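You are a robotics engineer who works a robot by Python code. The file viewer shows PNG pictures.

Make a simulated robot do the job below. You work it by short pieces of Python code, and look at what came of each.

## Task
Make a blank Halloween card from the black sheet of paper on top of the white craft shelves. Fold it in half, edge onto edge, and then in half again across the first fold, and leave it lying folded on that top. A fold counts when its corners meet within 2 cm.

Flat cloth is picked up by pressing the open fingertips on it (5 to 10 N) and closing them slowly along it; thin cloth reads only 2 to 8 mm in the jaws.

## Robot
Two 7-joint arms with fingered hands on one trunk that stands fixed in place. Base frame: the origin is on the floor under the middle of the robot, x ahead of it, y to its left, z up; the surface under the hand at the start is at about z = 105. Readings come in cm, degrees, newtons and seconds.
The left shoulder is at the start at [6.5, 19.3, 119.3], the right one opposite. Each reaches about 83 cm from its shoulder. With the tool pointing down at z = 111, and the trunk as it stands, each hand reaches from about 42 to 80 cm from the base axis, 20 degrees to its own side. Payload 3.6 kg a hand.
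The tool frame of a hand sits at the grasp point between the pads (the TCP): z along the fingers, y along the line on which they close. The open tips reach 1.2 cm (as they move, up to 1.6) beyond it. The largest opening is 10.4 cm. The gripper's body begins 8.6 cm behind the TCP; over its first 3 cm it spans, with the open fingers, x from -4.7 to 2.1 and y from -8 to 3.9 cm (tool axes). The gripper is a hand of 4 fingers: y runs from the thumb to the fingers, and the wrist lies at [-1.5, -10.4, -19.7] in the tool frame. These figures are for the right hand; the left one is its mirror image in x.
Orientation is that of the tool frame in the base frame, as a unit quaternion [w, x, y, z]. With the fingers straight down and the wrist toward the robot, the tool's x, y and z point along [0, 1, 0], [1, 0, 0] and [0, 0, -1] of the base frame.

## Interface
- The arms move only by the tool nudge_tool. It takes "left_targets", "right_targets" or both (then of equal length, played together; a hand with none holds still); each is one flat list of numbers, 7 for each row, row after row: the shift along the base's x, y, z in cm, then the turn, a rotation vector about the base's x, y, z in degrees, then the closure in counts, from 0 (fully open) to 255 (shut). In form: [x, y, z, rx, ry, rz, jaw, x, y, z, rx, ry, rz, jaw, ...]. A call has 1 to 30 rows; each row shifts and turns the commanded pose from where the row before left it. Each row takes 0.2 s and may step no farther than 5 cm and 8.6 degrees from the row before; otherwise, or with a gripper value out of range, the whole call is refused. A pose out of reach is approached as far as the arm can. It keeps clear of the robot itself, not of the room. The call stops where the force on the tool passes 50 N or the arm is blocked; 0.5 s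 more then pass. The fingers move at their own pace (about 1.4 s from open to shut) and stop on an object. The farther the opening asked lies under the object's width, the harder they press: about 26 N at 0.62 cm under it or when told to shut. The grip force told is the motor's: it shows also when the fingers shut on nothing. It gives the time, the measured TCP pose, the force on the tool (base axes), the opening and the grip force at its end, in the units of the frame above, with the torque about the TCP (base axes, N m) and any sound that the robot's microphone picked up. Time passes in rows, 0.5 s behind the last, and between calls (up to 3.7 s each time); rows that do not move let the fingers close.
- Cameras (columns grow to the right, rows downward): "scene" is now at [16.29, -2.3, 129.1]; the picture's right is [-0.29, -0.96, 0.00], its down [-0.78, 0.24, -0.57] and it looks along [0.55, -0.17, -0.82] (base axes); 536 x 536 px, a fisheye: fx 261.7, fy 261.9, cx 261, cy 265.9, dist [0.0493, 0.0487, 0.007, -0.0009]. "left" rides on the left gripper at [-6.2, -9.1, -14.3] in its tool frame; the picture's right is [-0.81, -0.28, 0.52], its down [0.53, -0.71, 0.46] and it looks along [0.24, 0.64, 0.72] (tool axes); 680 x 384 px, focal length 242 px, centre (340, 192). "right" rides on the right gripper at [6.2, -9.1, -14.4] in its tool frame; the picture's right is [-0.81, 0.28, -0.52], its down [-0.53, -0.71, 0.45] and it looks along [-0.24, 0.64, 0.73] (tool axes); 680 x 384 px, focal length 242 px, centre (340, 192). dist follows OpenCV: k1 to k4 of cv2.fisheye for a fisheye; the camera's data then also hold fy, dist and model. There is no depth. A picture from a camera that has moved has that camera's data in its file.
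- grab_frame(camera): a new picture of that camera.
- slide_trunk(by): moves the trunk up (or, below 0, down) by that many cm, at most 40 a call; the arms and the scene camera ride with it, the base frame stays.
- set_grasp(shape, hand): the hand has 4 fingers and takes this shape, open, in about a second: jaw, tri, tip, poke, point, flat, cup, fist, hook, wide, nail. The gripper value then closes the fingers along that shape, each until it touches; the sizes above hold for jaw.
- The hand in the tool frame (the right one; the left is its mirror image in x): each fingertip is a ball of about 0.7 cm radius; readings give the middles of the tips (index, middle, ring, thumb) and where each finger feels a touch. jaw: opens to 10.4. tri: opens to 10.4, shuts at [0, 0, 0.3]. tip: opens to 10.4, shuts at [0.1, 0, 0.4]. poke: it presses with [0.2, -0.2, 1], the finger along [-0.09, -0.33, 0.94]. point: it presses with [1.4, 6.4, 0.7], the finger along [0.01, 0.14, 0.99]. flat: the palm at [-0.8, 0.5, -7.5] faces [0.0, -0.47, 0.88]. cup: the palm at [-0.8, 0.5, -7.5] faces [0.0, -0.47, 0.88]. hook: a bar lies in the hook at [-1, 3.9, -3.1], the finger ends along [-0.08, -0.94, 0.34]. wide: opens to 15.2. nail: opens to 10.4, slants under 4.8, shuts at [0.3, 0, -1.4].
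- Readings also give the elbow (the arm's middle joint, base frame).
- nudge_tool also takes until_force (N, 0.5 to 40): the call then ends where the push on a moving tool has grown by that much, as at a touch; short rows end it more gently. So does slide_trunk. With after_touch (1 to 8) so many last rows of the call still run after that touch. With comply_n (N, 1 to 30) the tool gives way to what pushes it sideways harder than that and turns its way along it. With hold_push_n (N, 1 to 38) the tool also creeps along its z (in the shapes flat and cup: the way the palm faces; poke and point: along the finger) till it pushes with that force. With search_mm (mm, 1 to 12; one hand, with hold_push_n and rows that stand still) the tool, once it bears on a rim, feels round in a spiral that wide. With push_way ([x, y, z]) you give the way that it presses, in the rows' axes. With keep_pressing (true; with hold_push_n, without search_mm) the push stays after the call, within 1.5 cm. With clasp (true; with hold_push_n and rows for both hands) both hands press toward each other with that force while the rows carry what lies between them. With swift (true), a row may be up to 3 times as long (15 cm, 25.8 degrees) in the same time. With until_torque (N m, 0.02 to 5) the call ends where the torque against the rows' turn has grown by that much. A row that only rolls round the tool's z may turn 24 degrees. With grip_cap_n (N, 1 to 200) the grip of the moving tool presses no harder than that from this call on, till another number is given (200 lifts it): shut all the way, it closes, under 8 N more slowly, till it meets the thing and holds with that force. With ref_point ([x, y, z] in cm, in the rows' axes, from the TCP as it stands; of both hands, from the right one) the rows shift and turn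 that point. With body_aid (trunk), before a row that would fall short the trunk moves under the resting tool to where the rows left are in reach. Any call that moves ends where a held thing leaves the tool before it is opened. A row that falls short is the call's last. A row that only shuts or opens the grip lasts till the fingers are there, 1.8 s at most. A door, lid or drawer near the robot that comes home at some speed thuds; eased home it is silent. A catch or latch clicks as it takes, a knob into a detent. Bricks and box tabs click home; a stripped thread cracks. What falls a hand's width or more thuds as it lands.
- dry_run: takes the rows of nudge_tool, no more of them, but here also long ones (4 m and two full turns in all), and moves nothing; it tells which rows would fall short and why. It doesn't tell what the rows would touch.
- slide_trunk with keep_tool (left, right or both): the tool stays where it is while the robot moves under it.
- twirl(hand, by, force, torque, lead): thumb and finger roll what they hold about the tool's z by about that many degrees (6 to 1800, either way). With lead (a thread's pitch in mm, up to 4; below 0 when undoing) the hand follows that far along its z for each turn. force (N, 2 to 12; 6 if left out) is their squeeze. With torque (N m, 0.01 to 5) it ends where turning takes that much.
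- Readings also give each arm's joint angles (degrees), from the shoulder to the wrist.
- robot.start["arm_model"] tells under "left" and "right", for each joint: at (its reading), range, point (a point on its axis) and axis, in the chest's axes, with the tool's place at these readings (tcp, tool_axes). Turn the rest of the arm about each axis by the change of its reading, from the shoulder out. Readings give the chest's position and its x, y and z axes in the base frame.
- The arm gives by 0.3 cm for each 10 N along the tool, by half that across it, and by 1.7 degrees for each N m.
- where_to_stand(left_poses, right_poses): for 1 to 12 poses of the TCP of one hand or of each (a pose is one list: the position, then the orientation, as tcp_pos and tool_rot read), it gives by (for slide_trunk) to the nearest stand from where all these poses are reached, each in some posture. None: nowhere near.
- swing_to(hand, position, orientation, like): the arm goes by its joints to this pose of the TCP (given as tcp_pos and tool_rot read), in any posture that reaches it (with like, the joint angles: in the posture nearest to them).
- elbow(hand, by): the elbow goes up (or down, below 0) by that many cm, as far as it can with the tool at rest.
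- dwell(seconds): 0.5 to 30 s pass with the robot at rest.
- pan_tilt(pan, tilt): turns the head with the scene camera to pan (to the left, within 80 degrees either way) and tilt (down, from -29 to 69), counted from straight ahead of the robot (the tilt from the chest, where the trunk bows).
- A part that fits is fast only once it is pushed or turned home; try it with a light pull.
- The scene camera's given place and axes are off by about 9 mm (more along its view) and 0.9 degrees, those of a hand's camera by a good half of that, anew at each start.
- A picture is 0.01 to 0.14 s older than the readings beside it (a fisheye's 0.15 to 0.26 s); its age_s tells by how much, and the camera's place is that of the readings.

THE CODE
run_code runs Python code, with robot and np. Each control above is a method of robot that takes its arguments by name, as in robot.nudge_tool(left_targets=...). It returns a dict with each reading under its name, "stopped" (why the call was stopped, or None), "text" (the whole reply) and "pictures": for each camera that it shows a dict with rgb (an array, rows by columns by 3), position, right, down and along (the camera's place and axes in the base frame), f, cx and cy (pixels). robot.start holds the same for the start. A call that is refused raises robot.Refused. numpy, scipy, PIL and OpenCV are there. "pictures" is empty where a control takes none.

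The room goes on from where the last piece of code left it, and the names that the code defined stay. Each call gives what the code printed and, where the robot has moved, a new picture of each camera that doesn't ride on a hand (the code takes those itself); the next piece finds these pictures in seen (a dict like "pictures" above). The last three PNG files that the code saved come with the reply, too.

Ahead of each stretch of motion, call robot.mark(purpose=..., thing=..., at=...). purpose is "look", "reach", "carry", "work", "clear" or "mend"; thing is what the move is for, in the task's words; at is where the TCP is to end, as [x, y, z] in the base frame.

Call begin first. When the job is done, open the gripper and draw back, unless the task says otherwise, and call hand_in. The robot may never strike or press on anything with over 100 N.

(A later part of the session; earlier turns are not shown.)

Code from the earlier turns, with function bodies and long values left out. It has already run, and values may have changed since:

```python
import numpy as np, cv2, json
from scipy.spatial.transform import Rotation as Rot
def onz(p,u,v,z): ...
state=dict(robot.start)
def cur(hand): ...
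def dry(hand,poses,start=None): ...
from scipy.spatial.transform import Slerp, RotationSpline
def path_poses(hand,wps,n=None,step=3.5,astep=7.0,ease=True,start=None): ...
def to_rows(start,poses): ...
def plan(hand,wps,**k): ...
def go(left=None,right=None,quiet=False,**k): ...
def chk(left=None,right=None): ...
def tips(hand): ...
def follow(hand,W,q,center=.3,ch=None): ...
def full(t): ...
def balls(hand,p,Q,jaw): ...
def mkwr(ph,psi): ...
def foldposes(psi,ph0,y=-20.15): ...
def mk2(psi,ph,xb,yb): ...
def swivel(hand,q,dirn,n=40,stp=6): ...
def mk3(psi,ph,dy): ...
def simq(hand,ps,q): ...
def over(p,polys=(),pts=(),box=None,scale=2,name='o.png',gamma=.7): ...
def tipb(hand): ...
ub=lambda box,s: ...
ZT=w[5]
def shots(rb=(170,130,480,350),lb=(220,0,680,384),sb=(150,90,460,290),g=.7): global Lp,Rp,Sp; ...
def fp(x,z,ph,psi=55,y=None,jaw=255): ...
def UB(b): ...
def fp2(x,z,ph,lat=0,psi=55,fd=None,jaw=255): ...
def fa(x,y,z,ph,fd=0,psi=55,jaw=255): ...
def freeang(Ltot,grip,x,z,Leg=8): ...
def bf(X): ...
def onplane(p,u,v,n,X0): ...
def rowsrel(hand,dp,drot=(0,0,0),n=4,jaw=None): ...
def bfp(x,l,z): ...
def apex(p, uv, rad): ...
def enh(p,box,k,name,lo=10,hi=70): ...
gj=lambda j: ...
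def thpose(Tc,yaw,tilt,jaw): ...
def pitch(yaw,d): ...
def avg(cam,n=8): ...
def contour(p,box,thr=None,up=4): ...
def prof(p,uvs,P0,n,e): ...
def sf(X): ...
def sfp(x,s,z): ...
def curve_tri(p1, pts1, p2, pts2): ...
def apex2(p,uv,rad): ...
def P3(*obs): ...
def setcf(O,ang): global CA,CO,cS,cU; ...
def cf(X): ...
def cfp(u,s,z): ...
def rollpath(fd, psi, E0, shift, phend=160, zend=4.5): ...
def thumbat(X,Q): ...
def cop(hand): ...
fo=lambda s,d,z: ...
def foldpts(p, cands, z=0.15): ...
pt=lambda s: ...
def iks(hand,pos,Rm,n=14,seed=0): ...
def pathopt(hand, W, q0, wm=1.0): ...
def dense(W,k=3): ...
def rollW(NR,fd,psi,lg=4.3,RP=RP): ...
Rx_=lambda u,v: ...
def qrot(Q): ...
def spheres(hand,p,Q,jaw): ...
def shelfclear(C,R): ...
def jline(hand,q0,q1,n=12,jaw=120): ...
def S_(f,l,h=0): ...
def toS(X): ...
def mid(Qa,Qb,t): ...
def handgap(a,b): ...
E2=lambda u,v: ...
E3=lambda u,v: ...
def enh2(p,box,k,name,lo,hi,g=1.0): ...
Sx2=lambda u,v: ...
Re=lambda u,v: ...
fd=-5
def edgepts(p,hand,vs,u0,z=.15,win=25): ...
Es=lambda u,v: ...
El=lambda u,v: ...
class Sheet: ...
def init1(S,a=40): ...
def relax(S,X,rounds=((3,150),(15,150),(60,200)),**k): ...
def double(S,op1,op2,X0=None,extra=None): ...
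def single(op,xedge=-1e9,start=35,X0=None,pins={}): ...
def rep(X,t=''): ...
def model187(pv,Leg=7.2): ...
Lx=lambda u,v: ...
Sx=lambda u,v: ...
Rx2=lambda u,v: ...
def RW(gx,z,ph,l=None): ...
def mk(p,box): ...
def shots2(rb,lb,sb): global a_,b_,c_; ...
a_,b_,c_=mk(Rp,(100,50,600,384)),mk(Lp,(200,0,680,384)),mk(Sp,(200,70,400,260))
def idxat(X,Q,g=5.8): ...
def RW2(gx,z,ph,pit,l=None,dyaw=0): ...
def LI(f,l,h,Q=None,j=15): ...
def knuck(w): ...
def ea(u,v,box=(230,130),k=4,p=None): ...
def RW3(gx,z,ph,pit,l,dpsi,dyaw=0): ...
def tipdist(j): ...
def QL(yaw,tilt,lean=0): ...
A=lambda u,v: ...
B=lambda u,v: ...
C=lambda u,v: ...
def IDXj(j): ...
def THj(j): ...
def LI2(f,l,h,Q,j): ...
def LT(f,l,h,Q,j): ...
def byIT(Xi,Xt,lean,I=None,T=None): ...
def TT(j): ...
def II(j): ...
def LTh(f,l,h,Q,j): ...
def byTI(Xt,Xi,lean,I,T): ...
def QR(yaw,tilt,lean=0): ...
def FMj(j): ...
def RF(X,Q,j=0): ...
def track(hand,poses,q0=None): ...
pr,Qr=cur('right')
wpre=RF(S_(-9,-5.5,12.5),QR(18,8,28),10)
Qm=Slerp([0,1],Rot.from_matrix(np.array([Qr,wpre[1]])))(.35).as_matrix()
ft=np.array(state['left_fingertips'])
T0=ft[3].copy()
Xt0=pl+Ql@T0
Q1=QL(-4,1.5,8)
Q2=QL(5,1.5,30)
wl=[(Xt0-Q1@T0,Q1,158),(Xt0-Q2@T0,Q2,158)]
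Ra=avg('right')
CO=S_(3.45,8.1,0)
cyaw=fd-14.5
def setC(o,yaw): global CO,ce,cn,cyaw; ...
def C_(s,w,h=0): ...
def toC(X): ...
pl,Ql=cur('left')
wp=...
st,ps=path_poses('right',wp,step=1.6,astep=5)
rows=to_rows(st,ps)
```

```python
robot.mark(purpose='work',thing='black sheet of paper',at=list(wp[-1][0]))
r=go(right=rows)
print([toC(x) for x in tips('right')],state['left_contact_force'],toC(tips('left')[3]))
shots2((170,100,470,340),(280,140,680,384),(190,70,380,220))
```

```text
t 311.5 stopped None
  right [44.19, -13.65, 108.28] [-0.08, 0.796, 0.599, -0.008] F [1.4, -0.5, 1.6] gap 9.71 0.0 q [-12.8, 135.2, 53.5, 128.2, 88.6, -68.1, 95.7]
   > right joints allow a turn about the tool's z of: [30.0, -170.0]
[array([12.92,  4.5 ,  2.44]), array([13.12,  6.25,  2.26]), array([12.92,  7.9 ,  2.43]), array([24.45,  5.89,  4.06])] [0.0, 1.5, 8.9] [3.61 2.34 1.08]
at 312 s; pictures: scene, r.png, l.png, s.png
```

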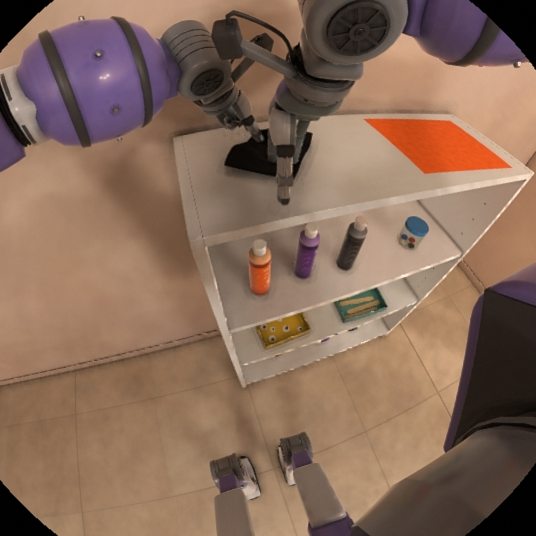

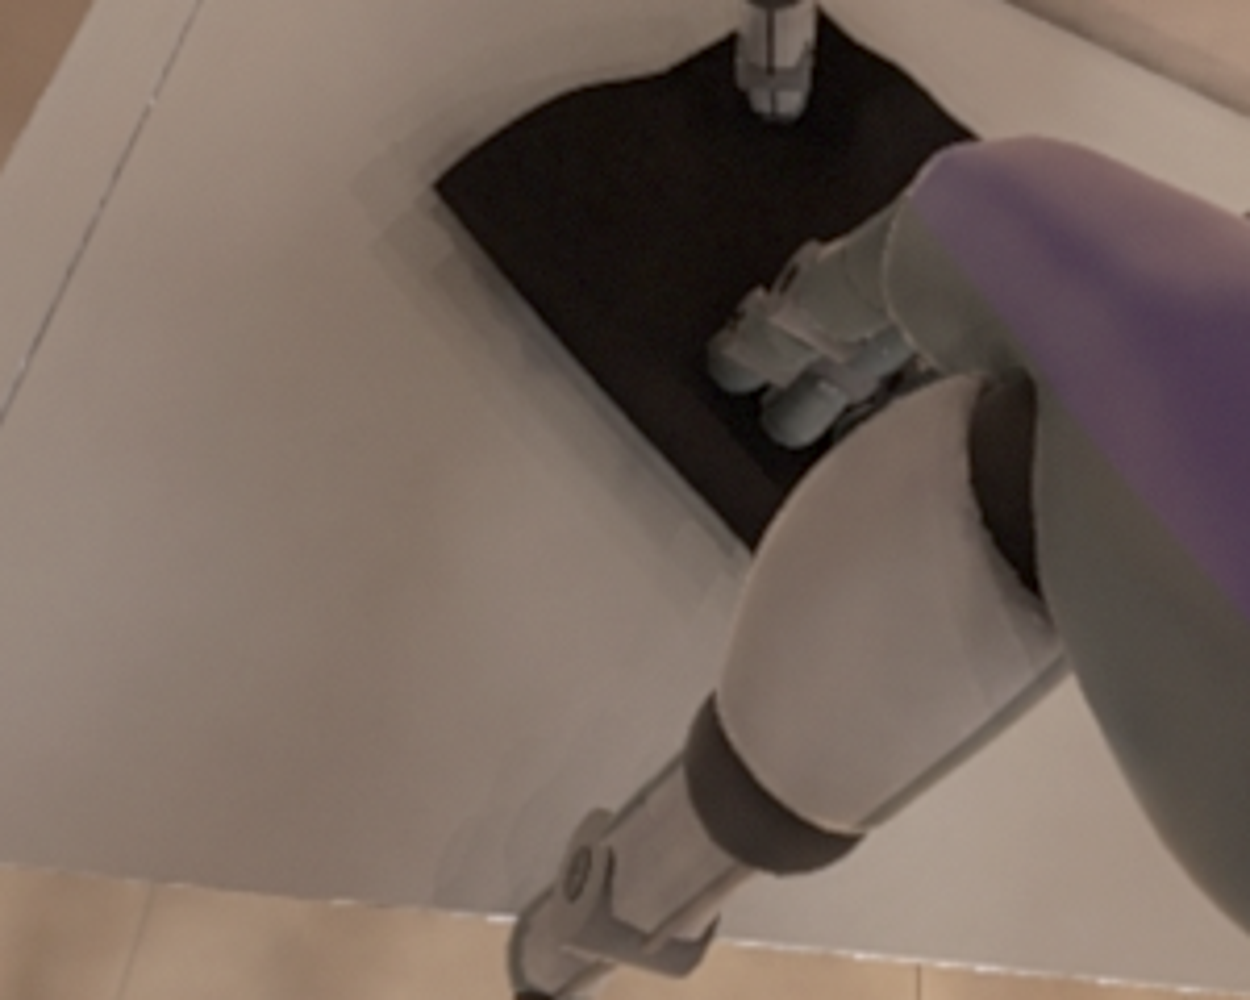

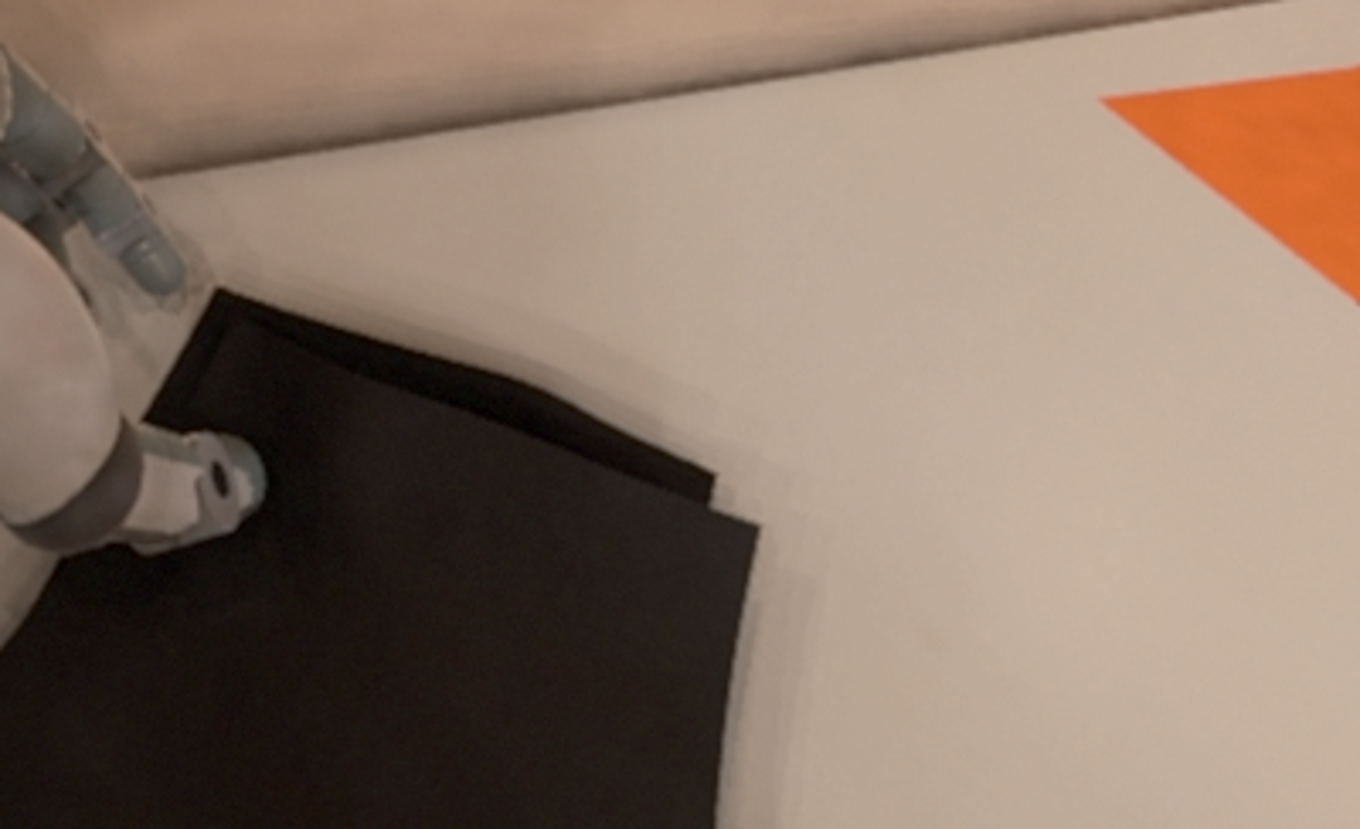

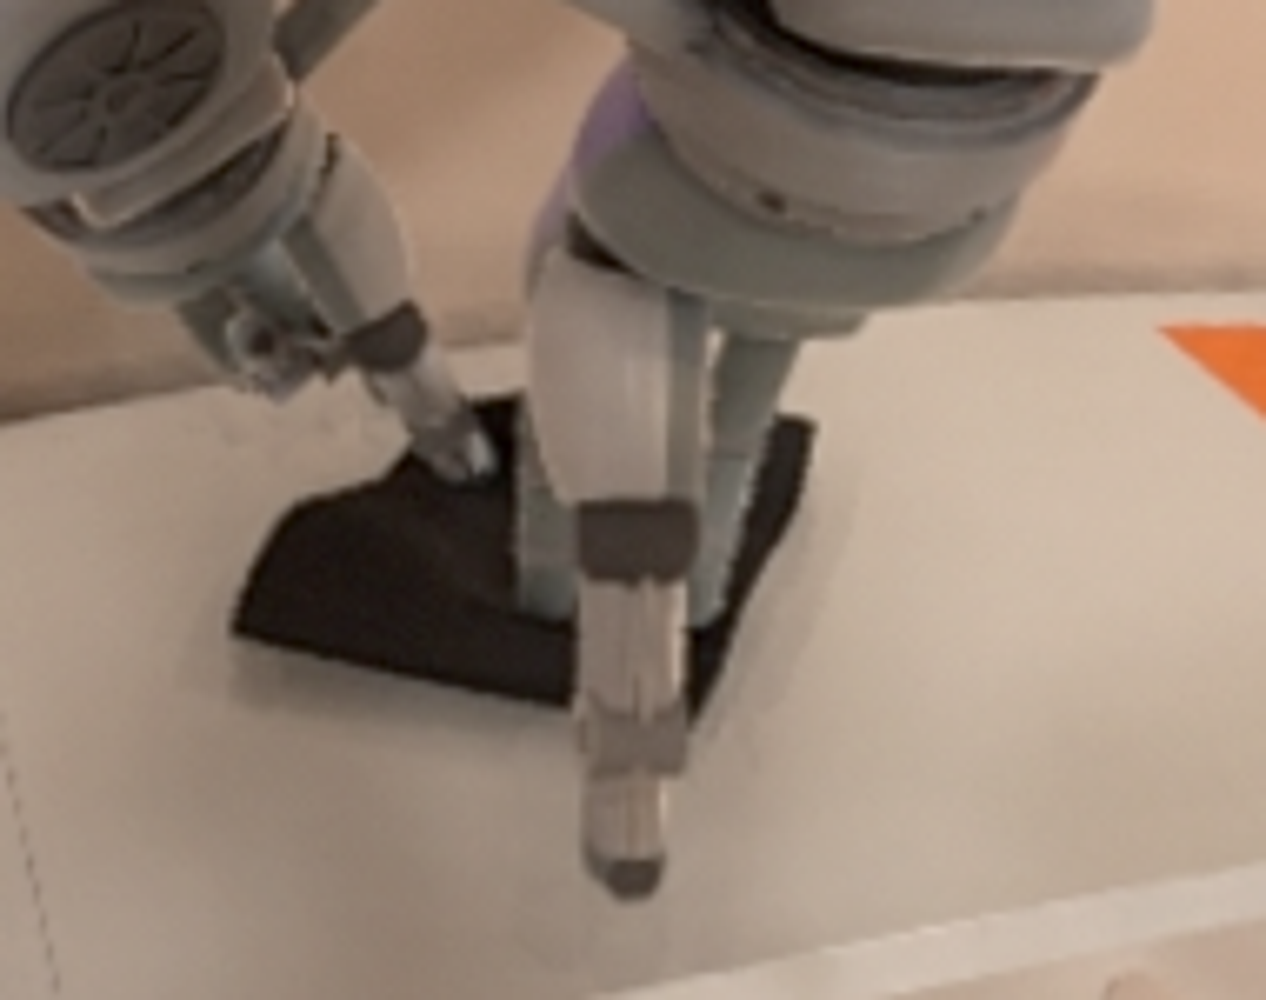

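```python
for nm,obs in [('NR',[b_(716,475),c_(790,415)]),('NL',[b_(760,527),c_(815,425)]),('apexL',[a_(434,186),c_(231,632)]),('FR',[b_(218,286),a_(815,5)])]:
    X,e=P3(*obs); print(nm,toC(X),e)
for nm,o in [('FR',b_(218,286)),('FL',b_(243,320)),('NR',b_(716,475)),('NL',b_(760,527)),('left',b_(143,417)),('left',b_(0,650)),('right',b_(718,825)),('apex',a_(600,385)),('apex',a_(750,552)),('apex',c_(575,712)),('apexR',c_(695,725)),('right',c_(735,620)),('right',c_(800,495))]:
    print(nm,[toC(onz(*o,ZT+h)) for h in (0.3,1,2)])
Ra=avg('right'); La=avg('left'); Sa=avg('scene')
enh2(Ra,(260,60,420,250),6,'r.png',5,80,.8); enh2(La,(280,200,540,384),5,'l.png',5,70,.8); enh2(Sa,(215,115,325,190),11,'s.png',5,80,.8)
```

```text
NR [ 2.95 11.3   2.39] [0.01, 0.01]
NL [ 3.86 11.83  2.53] [0.05, 0.05]
apexL [12.66 -2.92  1.08] [0.02, 0.02]
FR [-0.85  1.69  0.87] [0.37, 0.37]
FR [array([-1.4 ,  1.26,  0.3 ]), array([-0.92,  1.35,  1.  ]), array([-0.24,  1.49,  2.  ])]
FL [array([-0.48,  2.03,  0.3 ]), array([-0.04,  2.09,  1.  ]), array([0.59, 2.18, 2.  ])]
NR [array([ 1.91, 12.37,  0.3 ]), array([ 2.26, 12.02,  1.  ]), array([ 2.75, 11.52,  2.  ])]
NL [array([ 2.9 , 12.97,  0.3 ]), array([ 3.2 , 12.59,  1.  ]), array([ 3.64, 12.06,  2.  ])]
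left [array([2.38, 0.12, 0.3 ]), array([2.71, 0.26, 1.  ]), array([3.18, 0.46, 2.  ])]
left [array([ 7.41, -1.56,  0.3 ]), array([ 7.54, -1.35,  1.  ]), array([ 7.72, -1.05,  2.  ])]
right [array([ 8.01, 11.01,  0.3 ]), array([ 8.11, 10.71,  1.  ]), array([ 8.25, 10.29,  2.  ])]
apex [array([14.16,  2.5 ,  0.3 ]), array([14.56,  2.45,  1.  ]), array([15.15,  2.39,  2.  ])]
apex [array([15.67,  7.29,  0.3 ]), array([16.03,  7.07,  1.  ]), array([16.54,  6.77,  2.  ])]
apex [array([14.84,  5.29,  0.3 ]), array([15.84,  5.26,  1.  ]), array([17.27,  5.21,  2.  ])]
apexR [array([15.22,  8.06,  0.3 ]), array([16.21,  7.95,  1.  ]), array([17.62,  7.78,  2.  ])]
right [array([10.56,  9.35,  0.3 ]), array([11.69,  9.19,  1.  ]), array([13.3 ,  8.98,  2.  ])]
right [array([ 3.72, 11.72,  0.3 ]), array([ 5.04, 11.5 ,  1.  ]), array([ 6.94, 11.18,  2.  ])]
at 312 s; pictures: r.png, l.png, s.png
```

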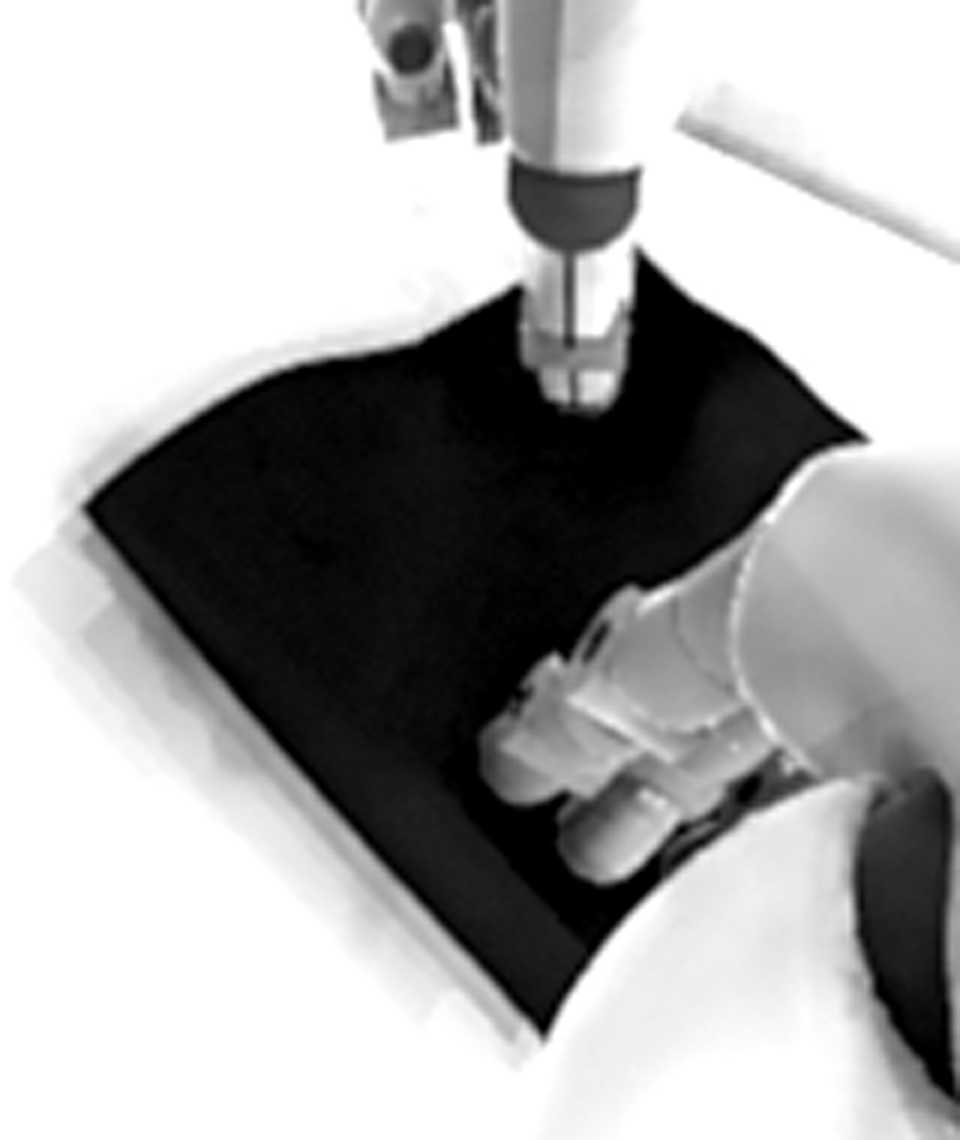

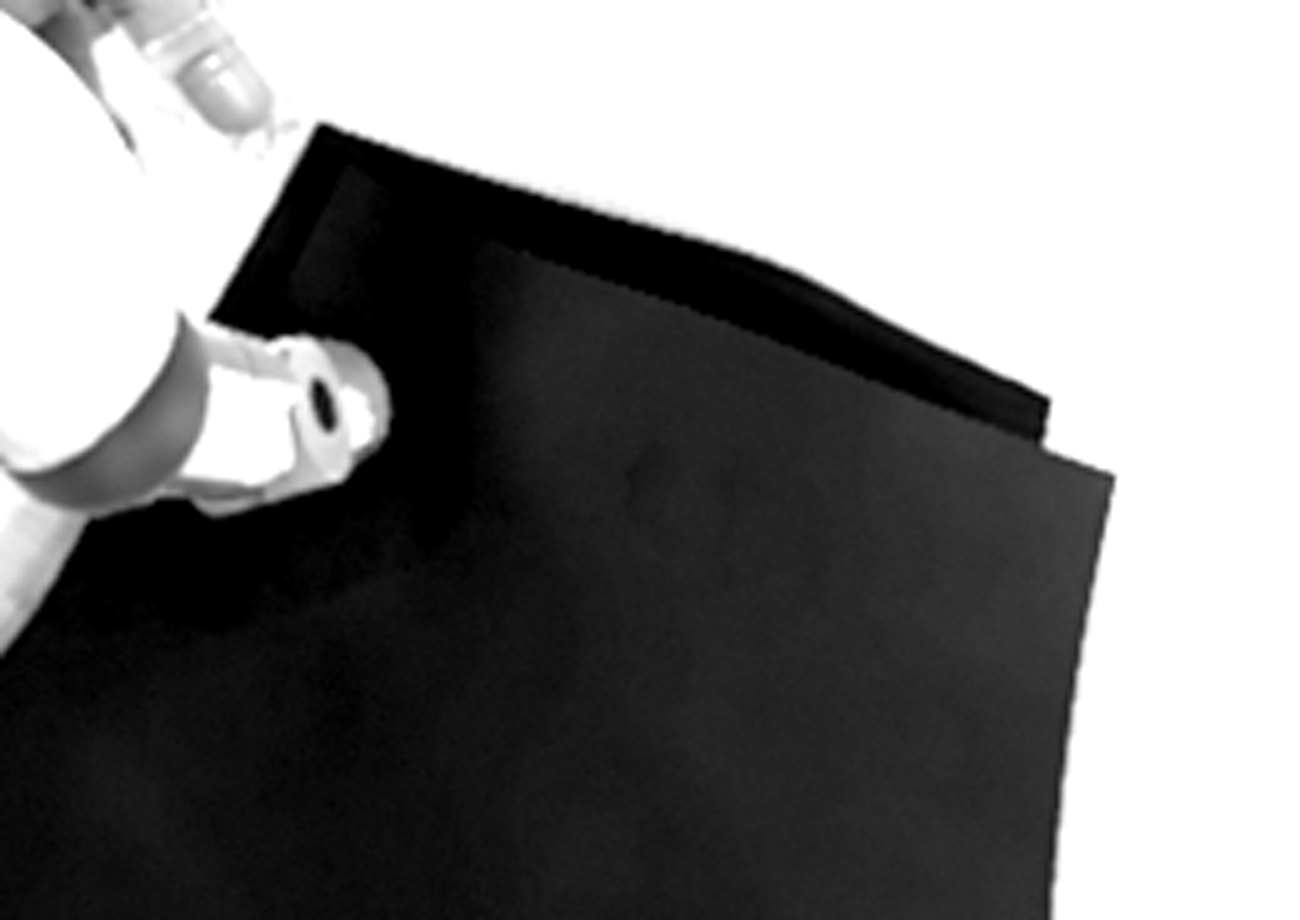

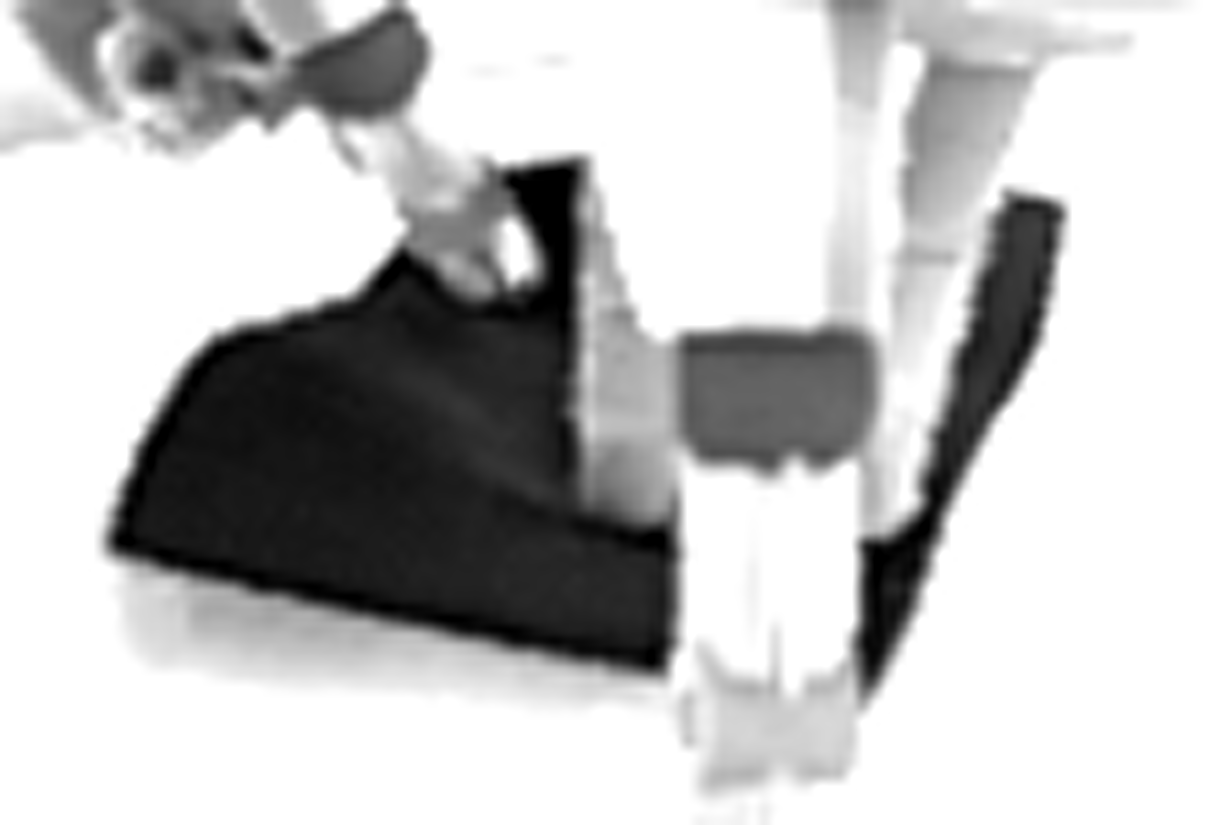

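```python
PIN=tips('left')[3].copy(); PIN[2]=ZT
def setC_pin(yaw,sp=4.2,wp_=2.44):
    e=np.array([np.cos(np.radians(yaw)),np.sin(np.radians(yaw)),0]); n=np.array([-e[1],e[0],0]); setC(PIN+e*sp+n*wp_,yaw)
setC_pin(-37.5); print([toC(x) for x in tips('right')])
poses=[]; n=12
for i in range(1,n+1):
    u=i/n; u=.5*u+.5*(3*u*u-2*u**3); setC_pin(-37.5+33*u); v=np.clip((u-.25)/.75,0,1)
    w=RF(C_(12.0+2.3*v,9.1+1.15*v,2.2-.45*v),QR(-16+11.5*u,-8,5),10); poses.append(w)
rows=to_rows(cur('right'),poses); print(full(chk(right=rows)),min(handgap((*cur('left'),158),w)[0] for w in poses),min(shelfclear(*spheres('right',*w))[0] for w in poses).round(1),poses[-1][0])
robot.mark(purpose='work',thing='black sheet of paper',at=list(poses[-1][0]))
r=go(right=rows)
print([toC(x) for x in tips('right')],state['left_contact_force'],toC(tips('left')[3]))
shots2((170,40,470,300),(280,140,680,384),(190,70,380,220))
```

```text
[array([12.4 ,  7.37,  2.44]), array([12.04,  9.1 ,  2.26]), array([11.34, 10.61,  2.43]), array([22.93, 12.26,  4.06])]
every row is in reach 2.7 0.9 [ 43.24 -21.23 107.76]
t 314.4 stopped None
  right [43.25, -21.27, 107.65] [-0.081, 0.729, 0.68, -0.015] F [-0.1, 0.4, 0.9] gap 9.55 0.0 q [-8.4, 116.1, 47.7, 129.8, 87.7, -66.5, 68.2]
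   > right joints allow a turn about the tool's z of: [100.0, -190.0]
[array([14.3 ,  8.56,  1.84]), array([14.32, 10.27,  1.61]), array([14.3 , 11.94,  1.78]), array([25.71,  9.35,  3.44])] [-1.5, 0.6, 8.4] [4.16 2.4  1.16]
at 314 s; pictures: scene, r.png, l.png, s.png
```

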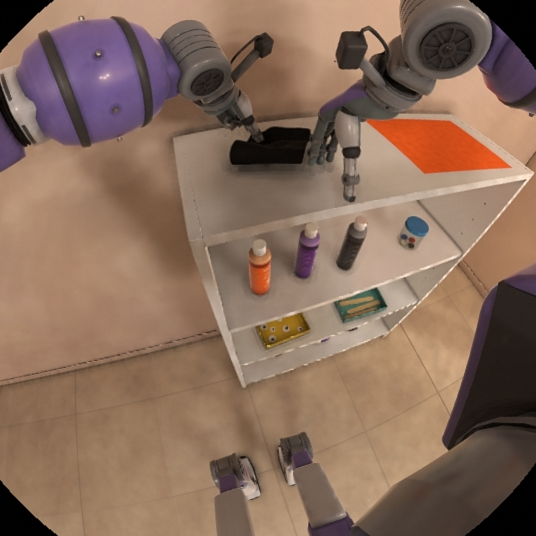

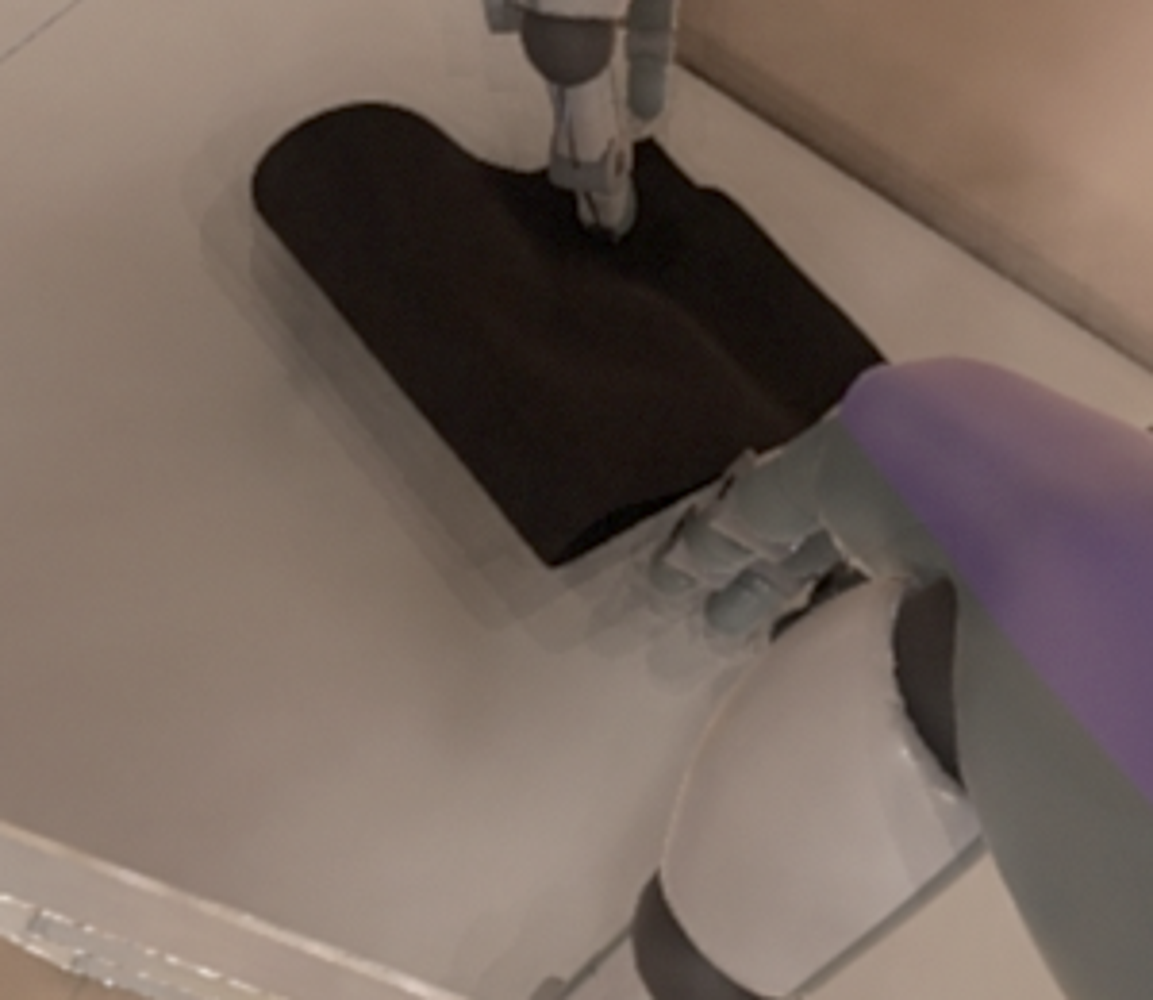

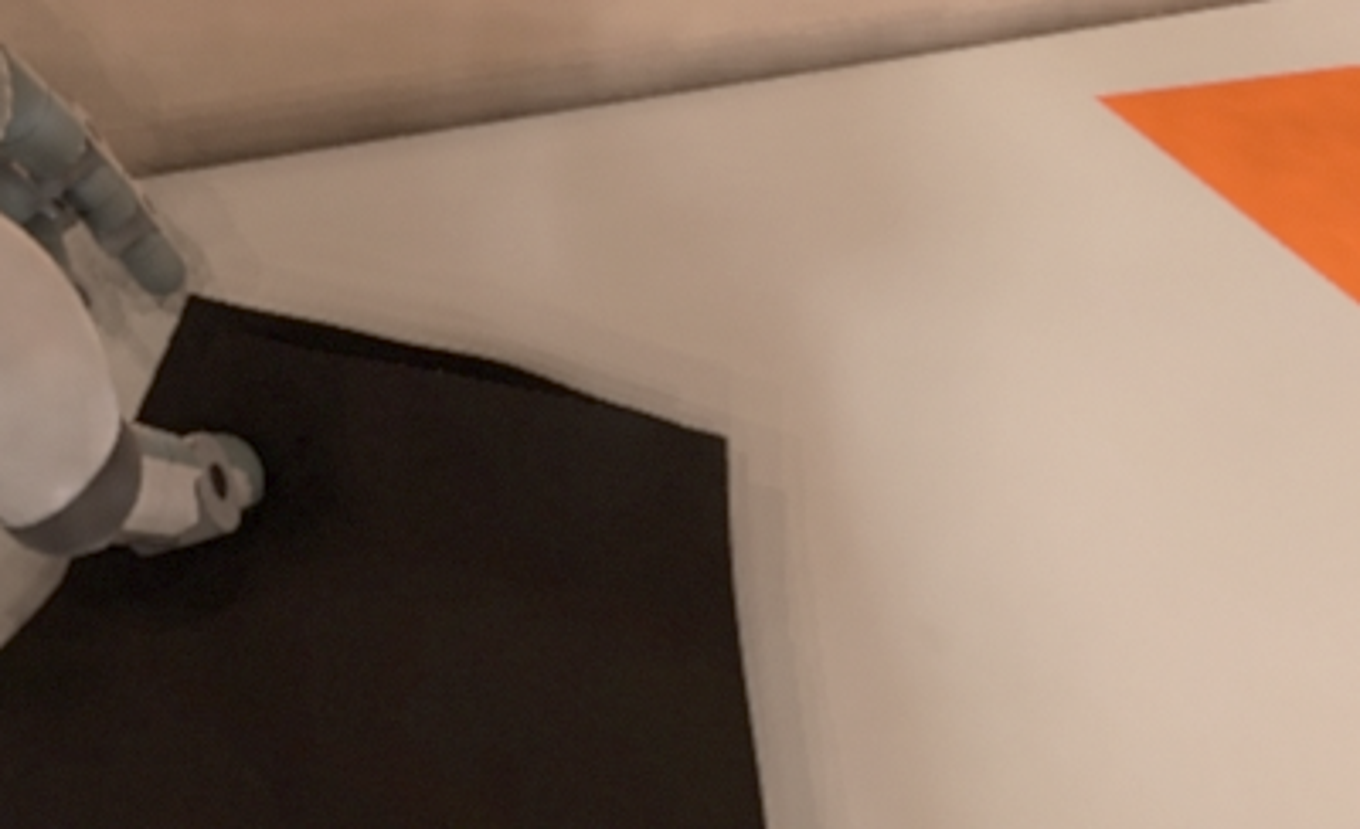

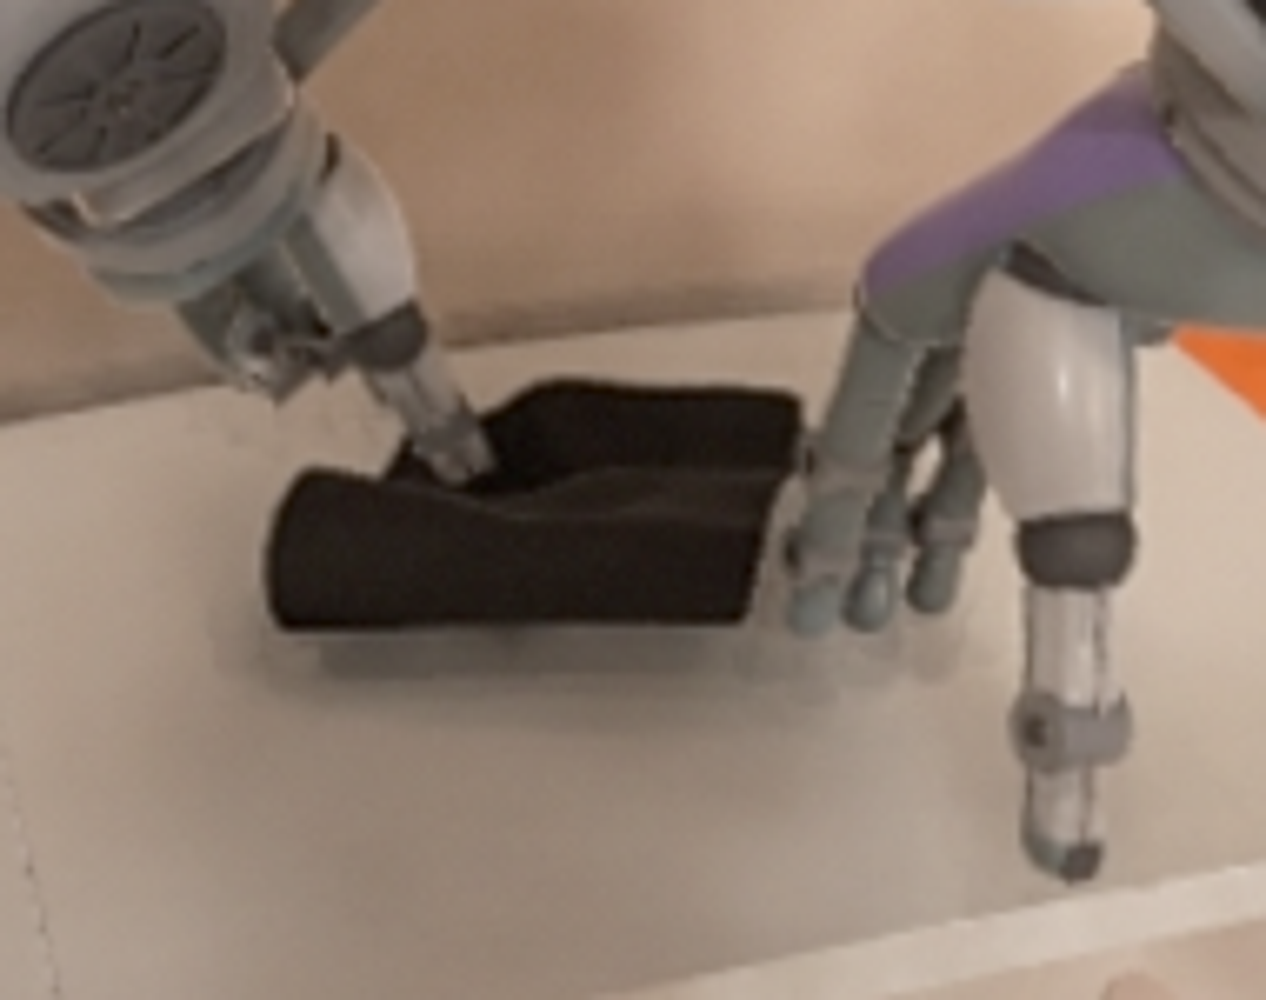

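```python
setC_pin(-27)
for nm,obs in [('NL',[b_(726,438),c_(800,399)]),('apexR',[a_(555,567),c_(746,622)]),('apexL',[a_(253,200),c_(280,628)]),('topL',[a_(370,102),c_(310,468)]),('FR',[b_(190,293),a_(655,140)])]:
    X,e=P3(*obs); print(nm,toC(X),e)
for nm,o in [('FR',b_(190,293)),('left',b_(137,417)),('right',b_(765,825)),('right',b_(732,560)),('apex',a_(400,385)),('apex',c_(500,626)),('rbot',a_(650,520))]:
    print(nm,[toC(onz(*o,ZT+h)) for h in (0.3,1,2,3)])
```

```text
NL [ 1.7  11.47  2.59] [0.01, 0.01]
apexR [14.59 10.48  3.01] [0.06, 0.06]
apexL [13.55 -0.64  1.31] [0.28, 0.28]
topL [11.3  -0.06  4.28] [0.04, 0.04]
FR [-0.47  0.21  0.02] [0.17, 0.17]
FR [array([-0.2 ,  0.14,  0.3 ]), array([0.25, 0.33, 1.  ]), array([0.89, 0.59, 2.  ]), array([1.53, 0.84, 3.  ])]
left [array([3.34, 0.01, 0.3 ]), array([3.65, 0.19, 1.  ]), array([4.08, 0.46, 2.  ]), array([4.52, 0.73, 3.  ])]
right [array([ 7.25, 12.37,  0.3 ]), array([ 7.39, 12.06,  1.  ]), array([ 7.6 , 11.62,  2.  ]), array([ 7.81, 11.18,  3.  ])]
right [array([ 2.98, 12.33,  0.3 ]), array([ 3.29, 12.02,  1.  ]), array([ 3.75, 11.58,  2.  ]), array([ 4.21, 11.14,  3.  ])]
apex [array([12.98,  4.19,  0.3 ]), array([13.39,  4.51,  1.  ]), array([13.98,  4.97,  2.  ]), array([14.57,  5.44,  3.  ])]
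apex [array([11.54,  4.57,  0.3 ]), array([12.64,  4.73,  1.  ]), array([14.21,  4.97,  2.  ]), array([15.77,  5.2 ,  3.  ])]
rbot [array([ 9.92, 10.42,  0.3 ]), array([10.44, 10.51,  1.  ]), array([11.19, 10.65,  2.  ]), array([11.94, 10.78,  3.  ])]
at 314 s; pictures: none, as the robot has not moved
```

```python
setC_pin(-30.5); print([toC(x) for x in tips('right')])
yw=-28
wp=[RF(C_(14.0,13.6,5.2),QR(-11,-7,8),10),RF(C_(12.0,9.0,6.6),QR(-21,-5,8),10),RF(C_(11.5,5.9,5.4),QR(yw,-5,6),10),RF(C_(12.4,5.7,3.0),QR(yw,-7,5),10),RF(C_(13.6,5.7,1.95),QR(yw,-8,5),10),RF(C_(14.45,5.7,1.55),QR(yw,-8,5),10)]
st,ps=path_poses('right',wp,step=1.8,astep=5)
rows=to_rows(st,ps); print(len(rows),full(chk(right=rows)),min(handgap((*cur('left'),158),w)[0] for w in ps),min(shelfclear(*spheres('right',*w))[0] for w in ps).round(1))
for w_ in (2.2,9.3):
    w=RF(C_(14.6,w_,1.4),QR(yw,-8,5),10); print(w_,dry('right',[(wp[2][0],wp[2][1]),(w[0],w[1])]).split('\n')[0][:200],handgap((*cur('left'),158),w))
```

```text
[array([10.6 , 12.37,  1.84]), array([ 9.86, 13.92,  1.61]), array([ 9.11, 15.41,  1.78]), array([20.5 , 18.08,  3.44])]
15 every row is in reach -0.9 0.7
2.2 right hand would fall short: row 2 (row 2: the arm would meet the other arm; short by 2.2 cm and 1.0 degrees; the last pose is in reach with the trunk moved by 5.0 cm; with body_aid the robot looks fo (np.float64(-1.2), (np.int64(18), np.int64(16)))
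9.3 every row is in reach (np.float64(4.0), (np.int64(18), np.int64(19)))
at 314 s; pictures: scene
```

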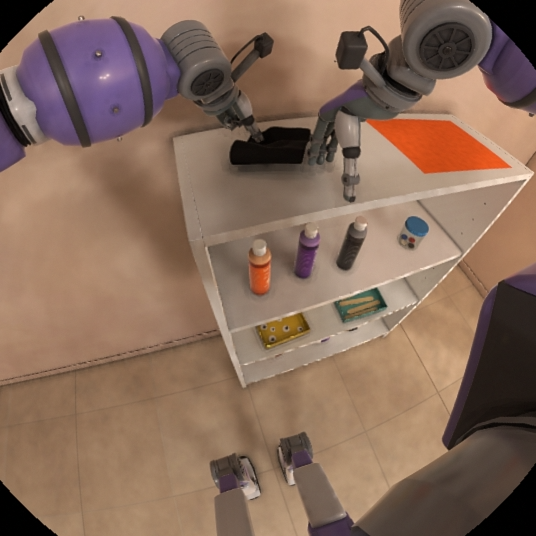

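```python
yw=-27
wp=[RF(C_(11.6,13.8,5.2),QR(-10,-4,12),10),RF(C_(11.4,9.4,6.6),QR(-18,1,18),10),RF(C_(11.5,6.2,5.4),QR(-24,2,17),10),RF(C_(12.4,5.8,3.0),QR(yw,-2,10),10),RF(C_(13.6,5.7,1.95),QR(yw,-4,6),10),RF(C_(14.45,5.7,1.55),QR(yw,-5,5),10)]
st,ps=path_poses('right',wp,step=1.8,astep=5)
rows=to_rows(st,ps); print(len(rows),full(chk(right=rows)),[handgap((*cur('left'),158),w) for w in wp],min(shelfclear(*spheres('right',*w))[0] for w in ps).round(1))
print([toC(wp[-1][0]+wp[-1][1]@np.array(t)) for t in [(.6,5.75,.3),(-2.8,5.8,0),(0,-5.8,.2)]], wp[-1][0]+wp[-1][1]@np.array((0,-5.8,.2)))
```

```text
14 every row is in reach [(np.float64(6.5), (np.int64(19), np.int64(3))), (np.float64(3.1), (np.int64(19), np.int64(2))), (np.float64(1.0), (np.int64(19), np.int64(3))), (np.float64(1.9), (np.int64(19), np.int64(3))), (np.float64(2.0), (np.int64(18), np.int64(16))), (np.float64(2.1), (np.int64(18), np.int64(16)))] 0.7
[array([14.55,  4.01,  1.75]), array([14.26,  7.42,  1.74]), array([25.98,  5.41,  2.8 ])] [ 39.2   -7.17 107.57]
at 314 s; pictures: scene
```

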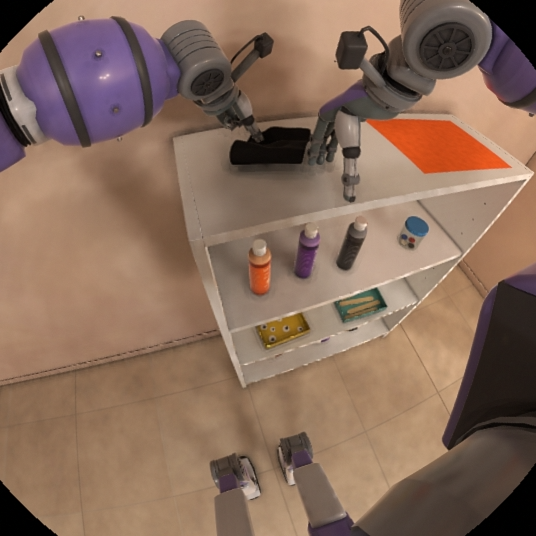

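```python
robot.mark(purpose='work',thing='black sheet of paper',at=list(wp[-1][0]))
r=go(right=rows)
r=go(right=[[0,0,-.25,0,0,0,10],[0,0,-.2,0,0,0,10]]+[[0,0,0,0,0,0,10]]*3,hold_push_n=12,push_way=[0,0,-1],keep_pressing=True)
print([toC(x) for x in tips('right')],state['right_ft_torque'],toC(cop('right')),state['left_contact_force'],toC(tips('left')[3]))
shots2((220,60,460,300),(280,140,680,384),(190,70,380,220))
```

```text
t 317.8 stopped None
  right [44.68, -10.0, 107.7] [-0.055, 0.851, 0.522, 0.02] F [5.8, -3.1, 6.1] gap 9.8 0.1 q [-20.8, 144.2, 62.5, 127.5, 84.4, -78.4, 116.2]
   > right joints allow a turn about the tool's z of: [10.0, -140.0]
t 319.2 stopped None
  right [44.7, -9.97, 107.16] [-0.052, 0.851, 0.523, 0.02] F [5.4, -1.4, 7.1] gap 9.56 0.0 q [-21.4, 144.5, 61.8, 127.9, 83.1, -78.0, 117.3]
   > left_mean force: [-5.39, 1.69, 5.97]
   > right_mean force: [7.1, -2.23, 7.12]
   > right joints allow a turn about the tool's z of: [10.0, -140.0]
[array([14.52,  4.1 ,  1.68]), array([14.34,  5.75,  1.49]), array([14.01,  7.4 ,  1.76]), array([25.61,  5.38,  2.53])] [-0.27, -0.4, 0.15] [14.69  5.92  0.2 ] [-5.8, 1.1, 6.4] [4.61 2.62 1.25]
at 319 s; pictures: scene, r.png, l.png, s.png
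```

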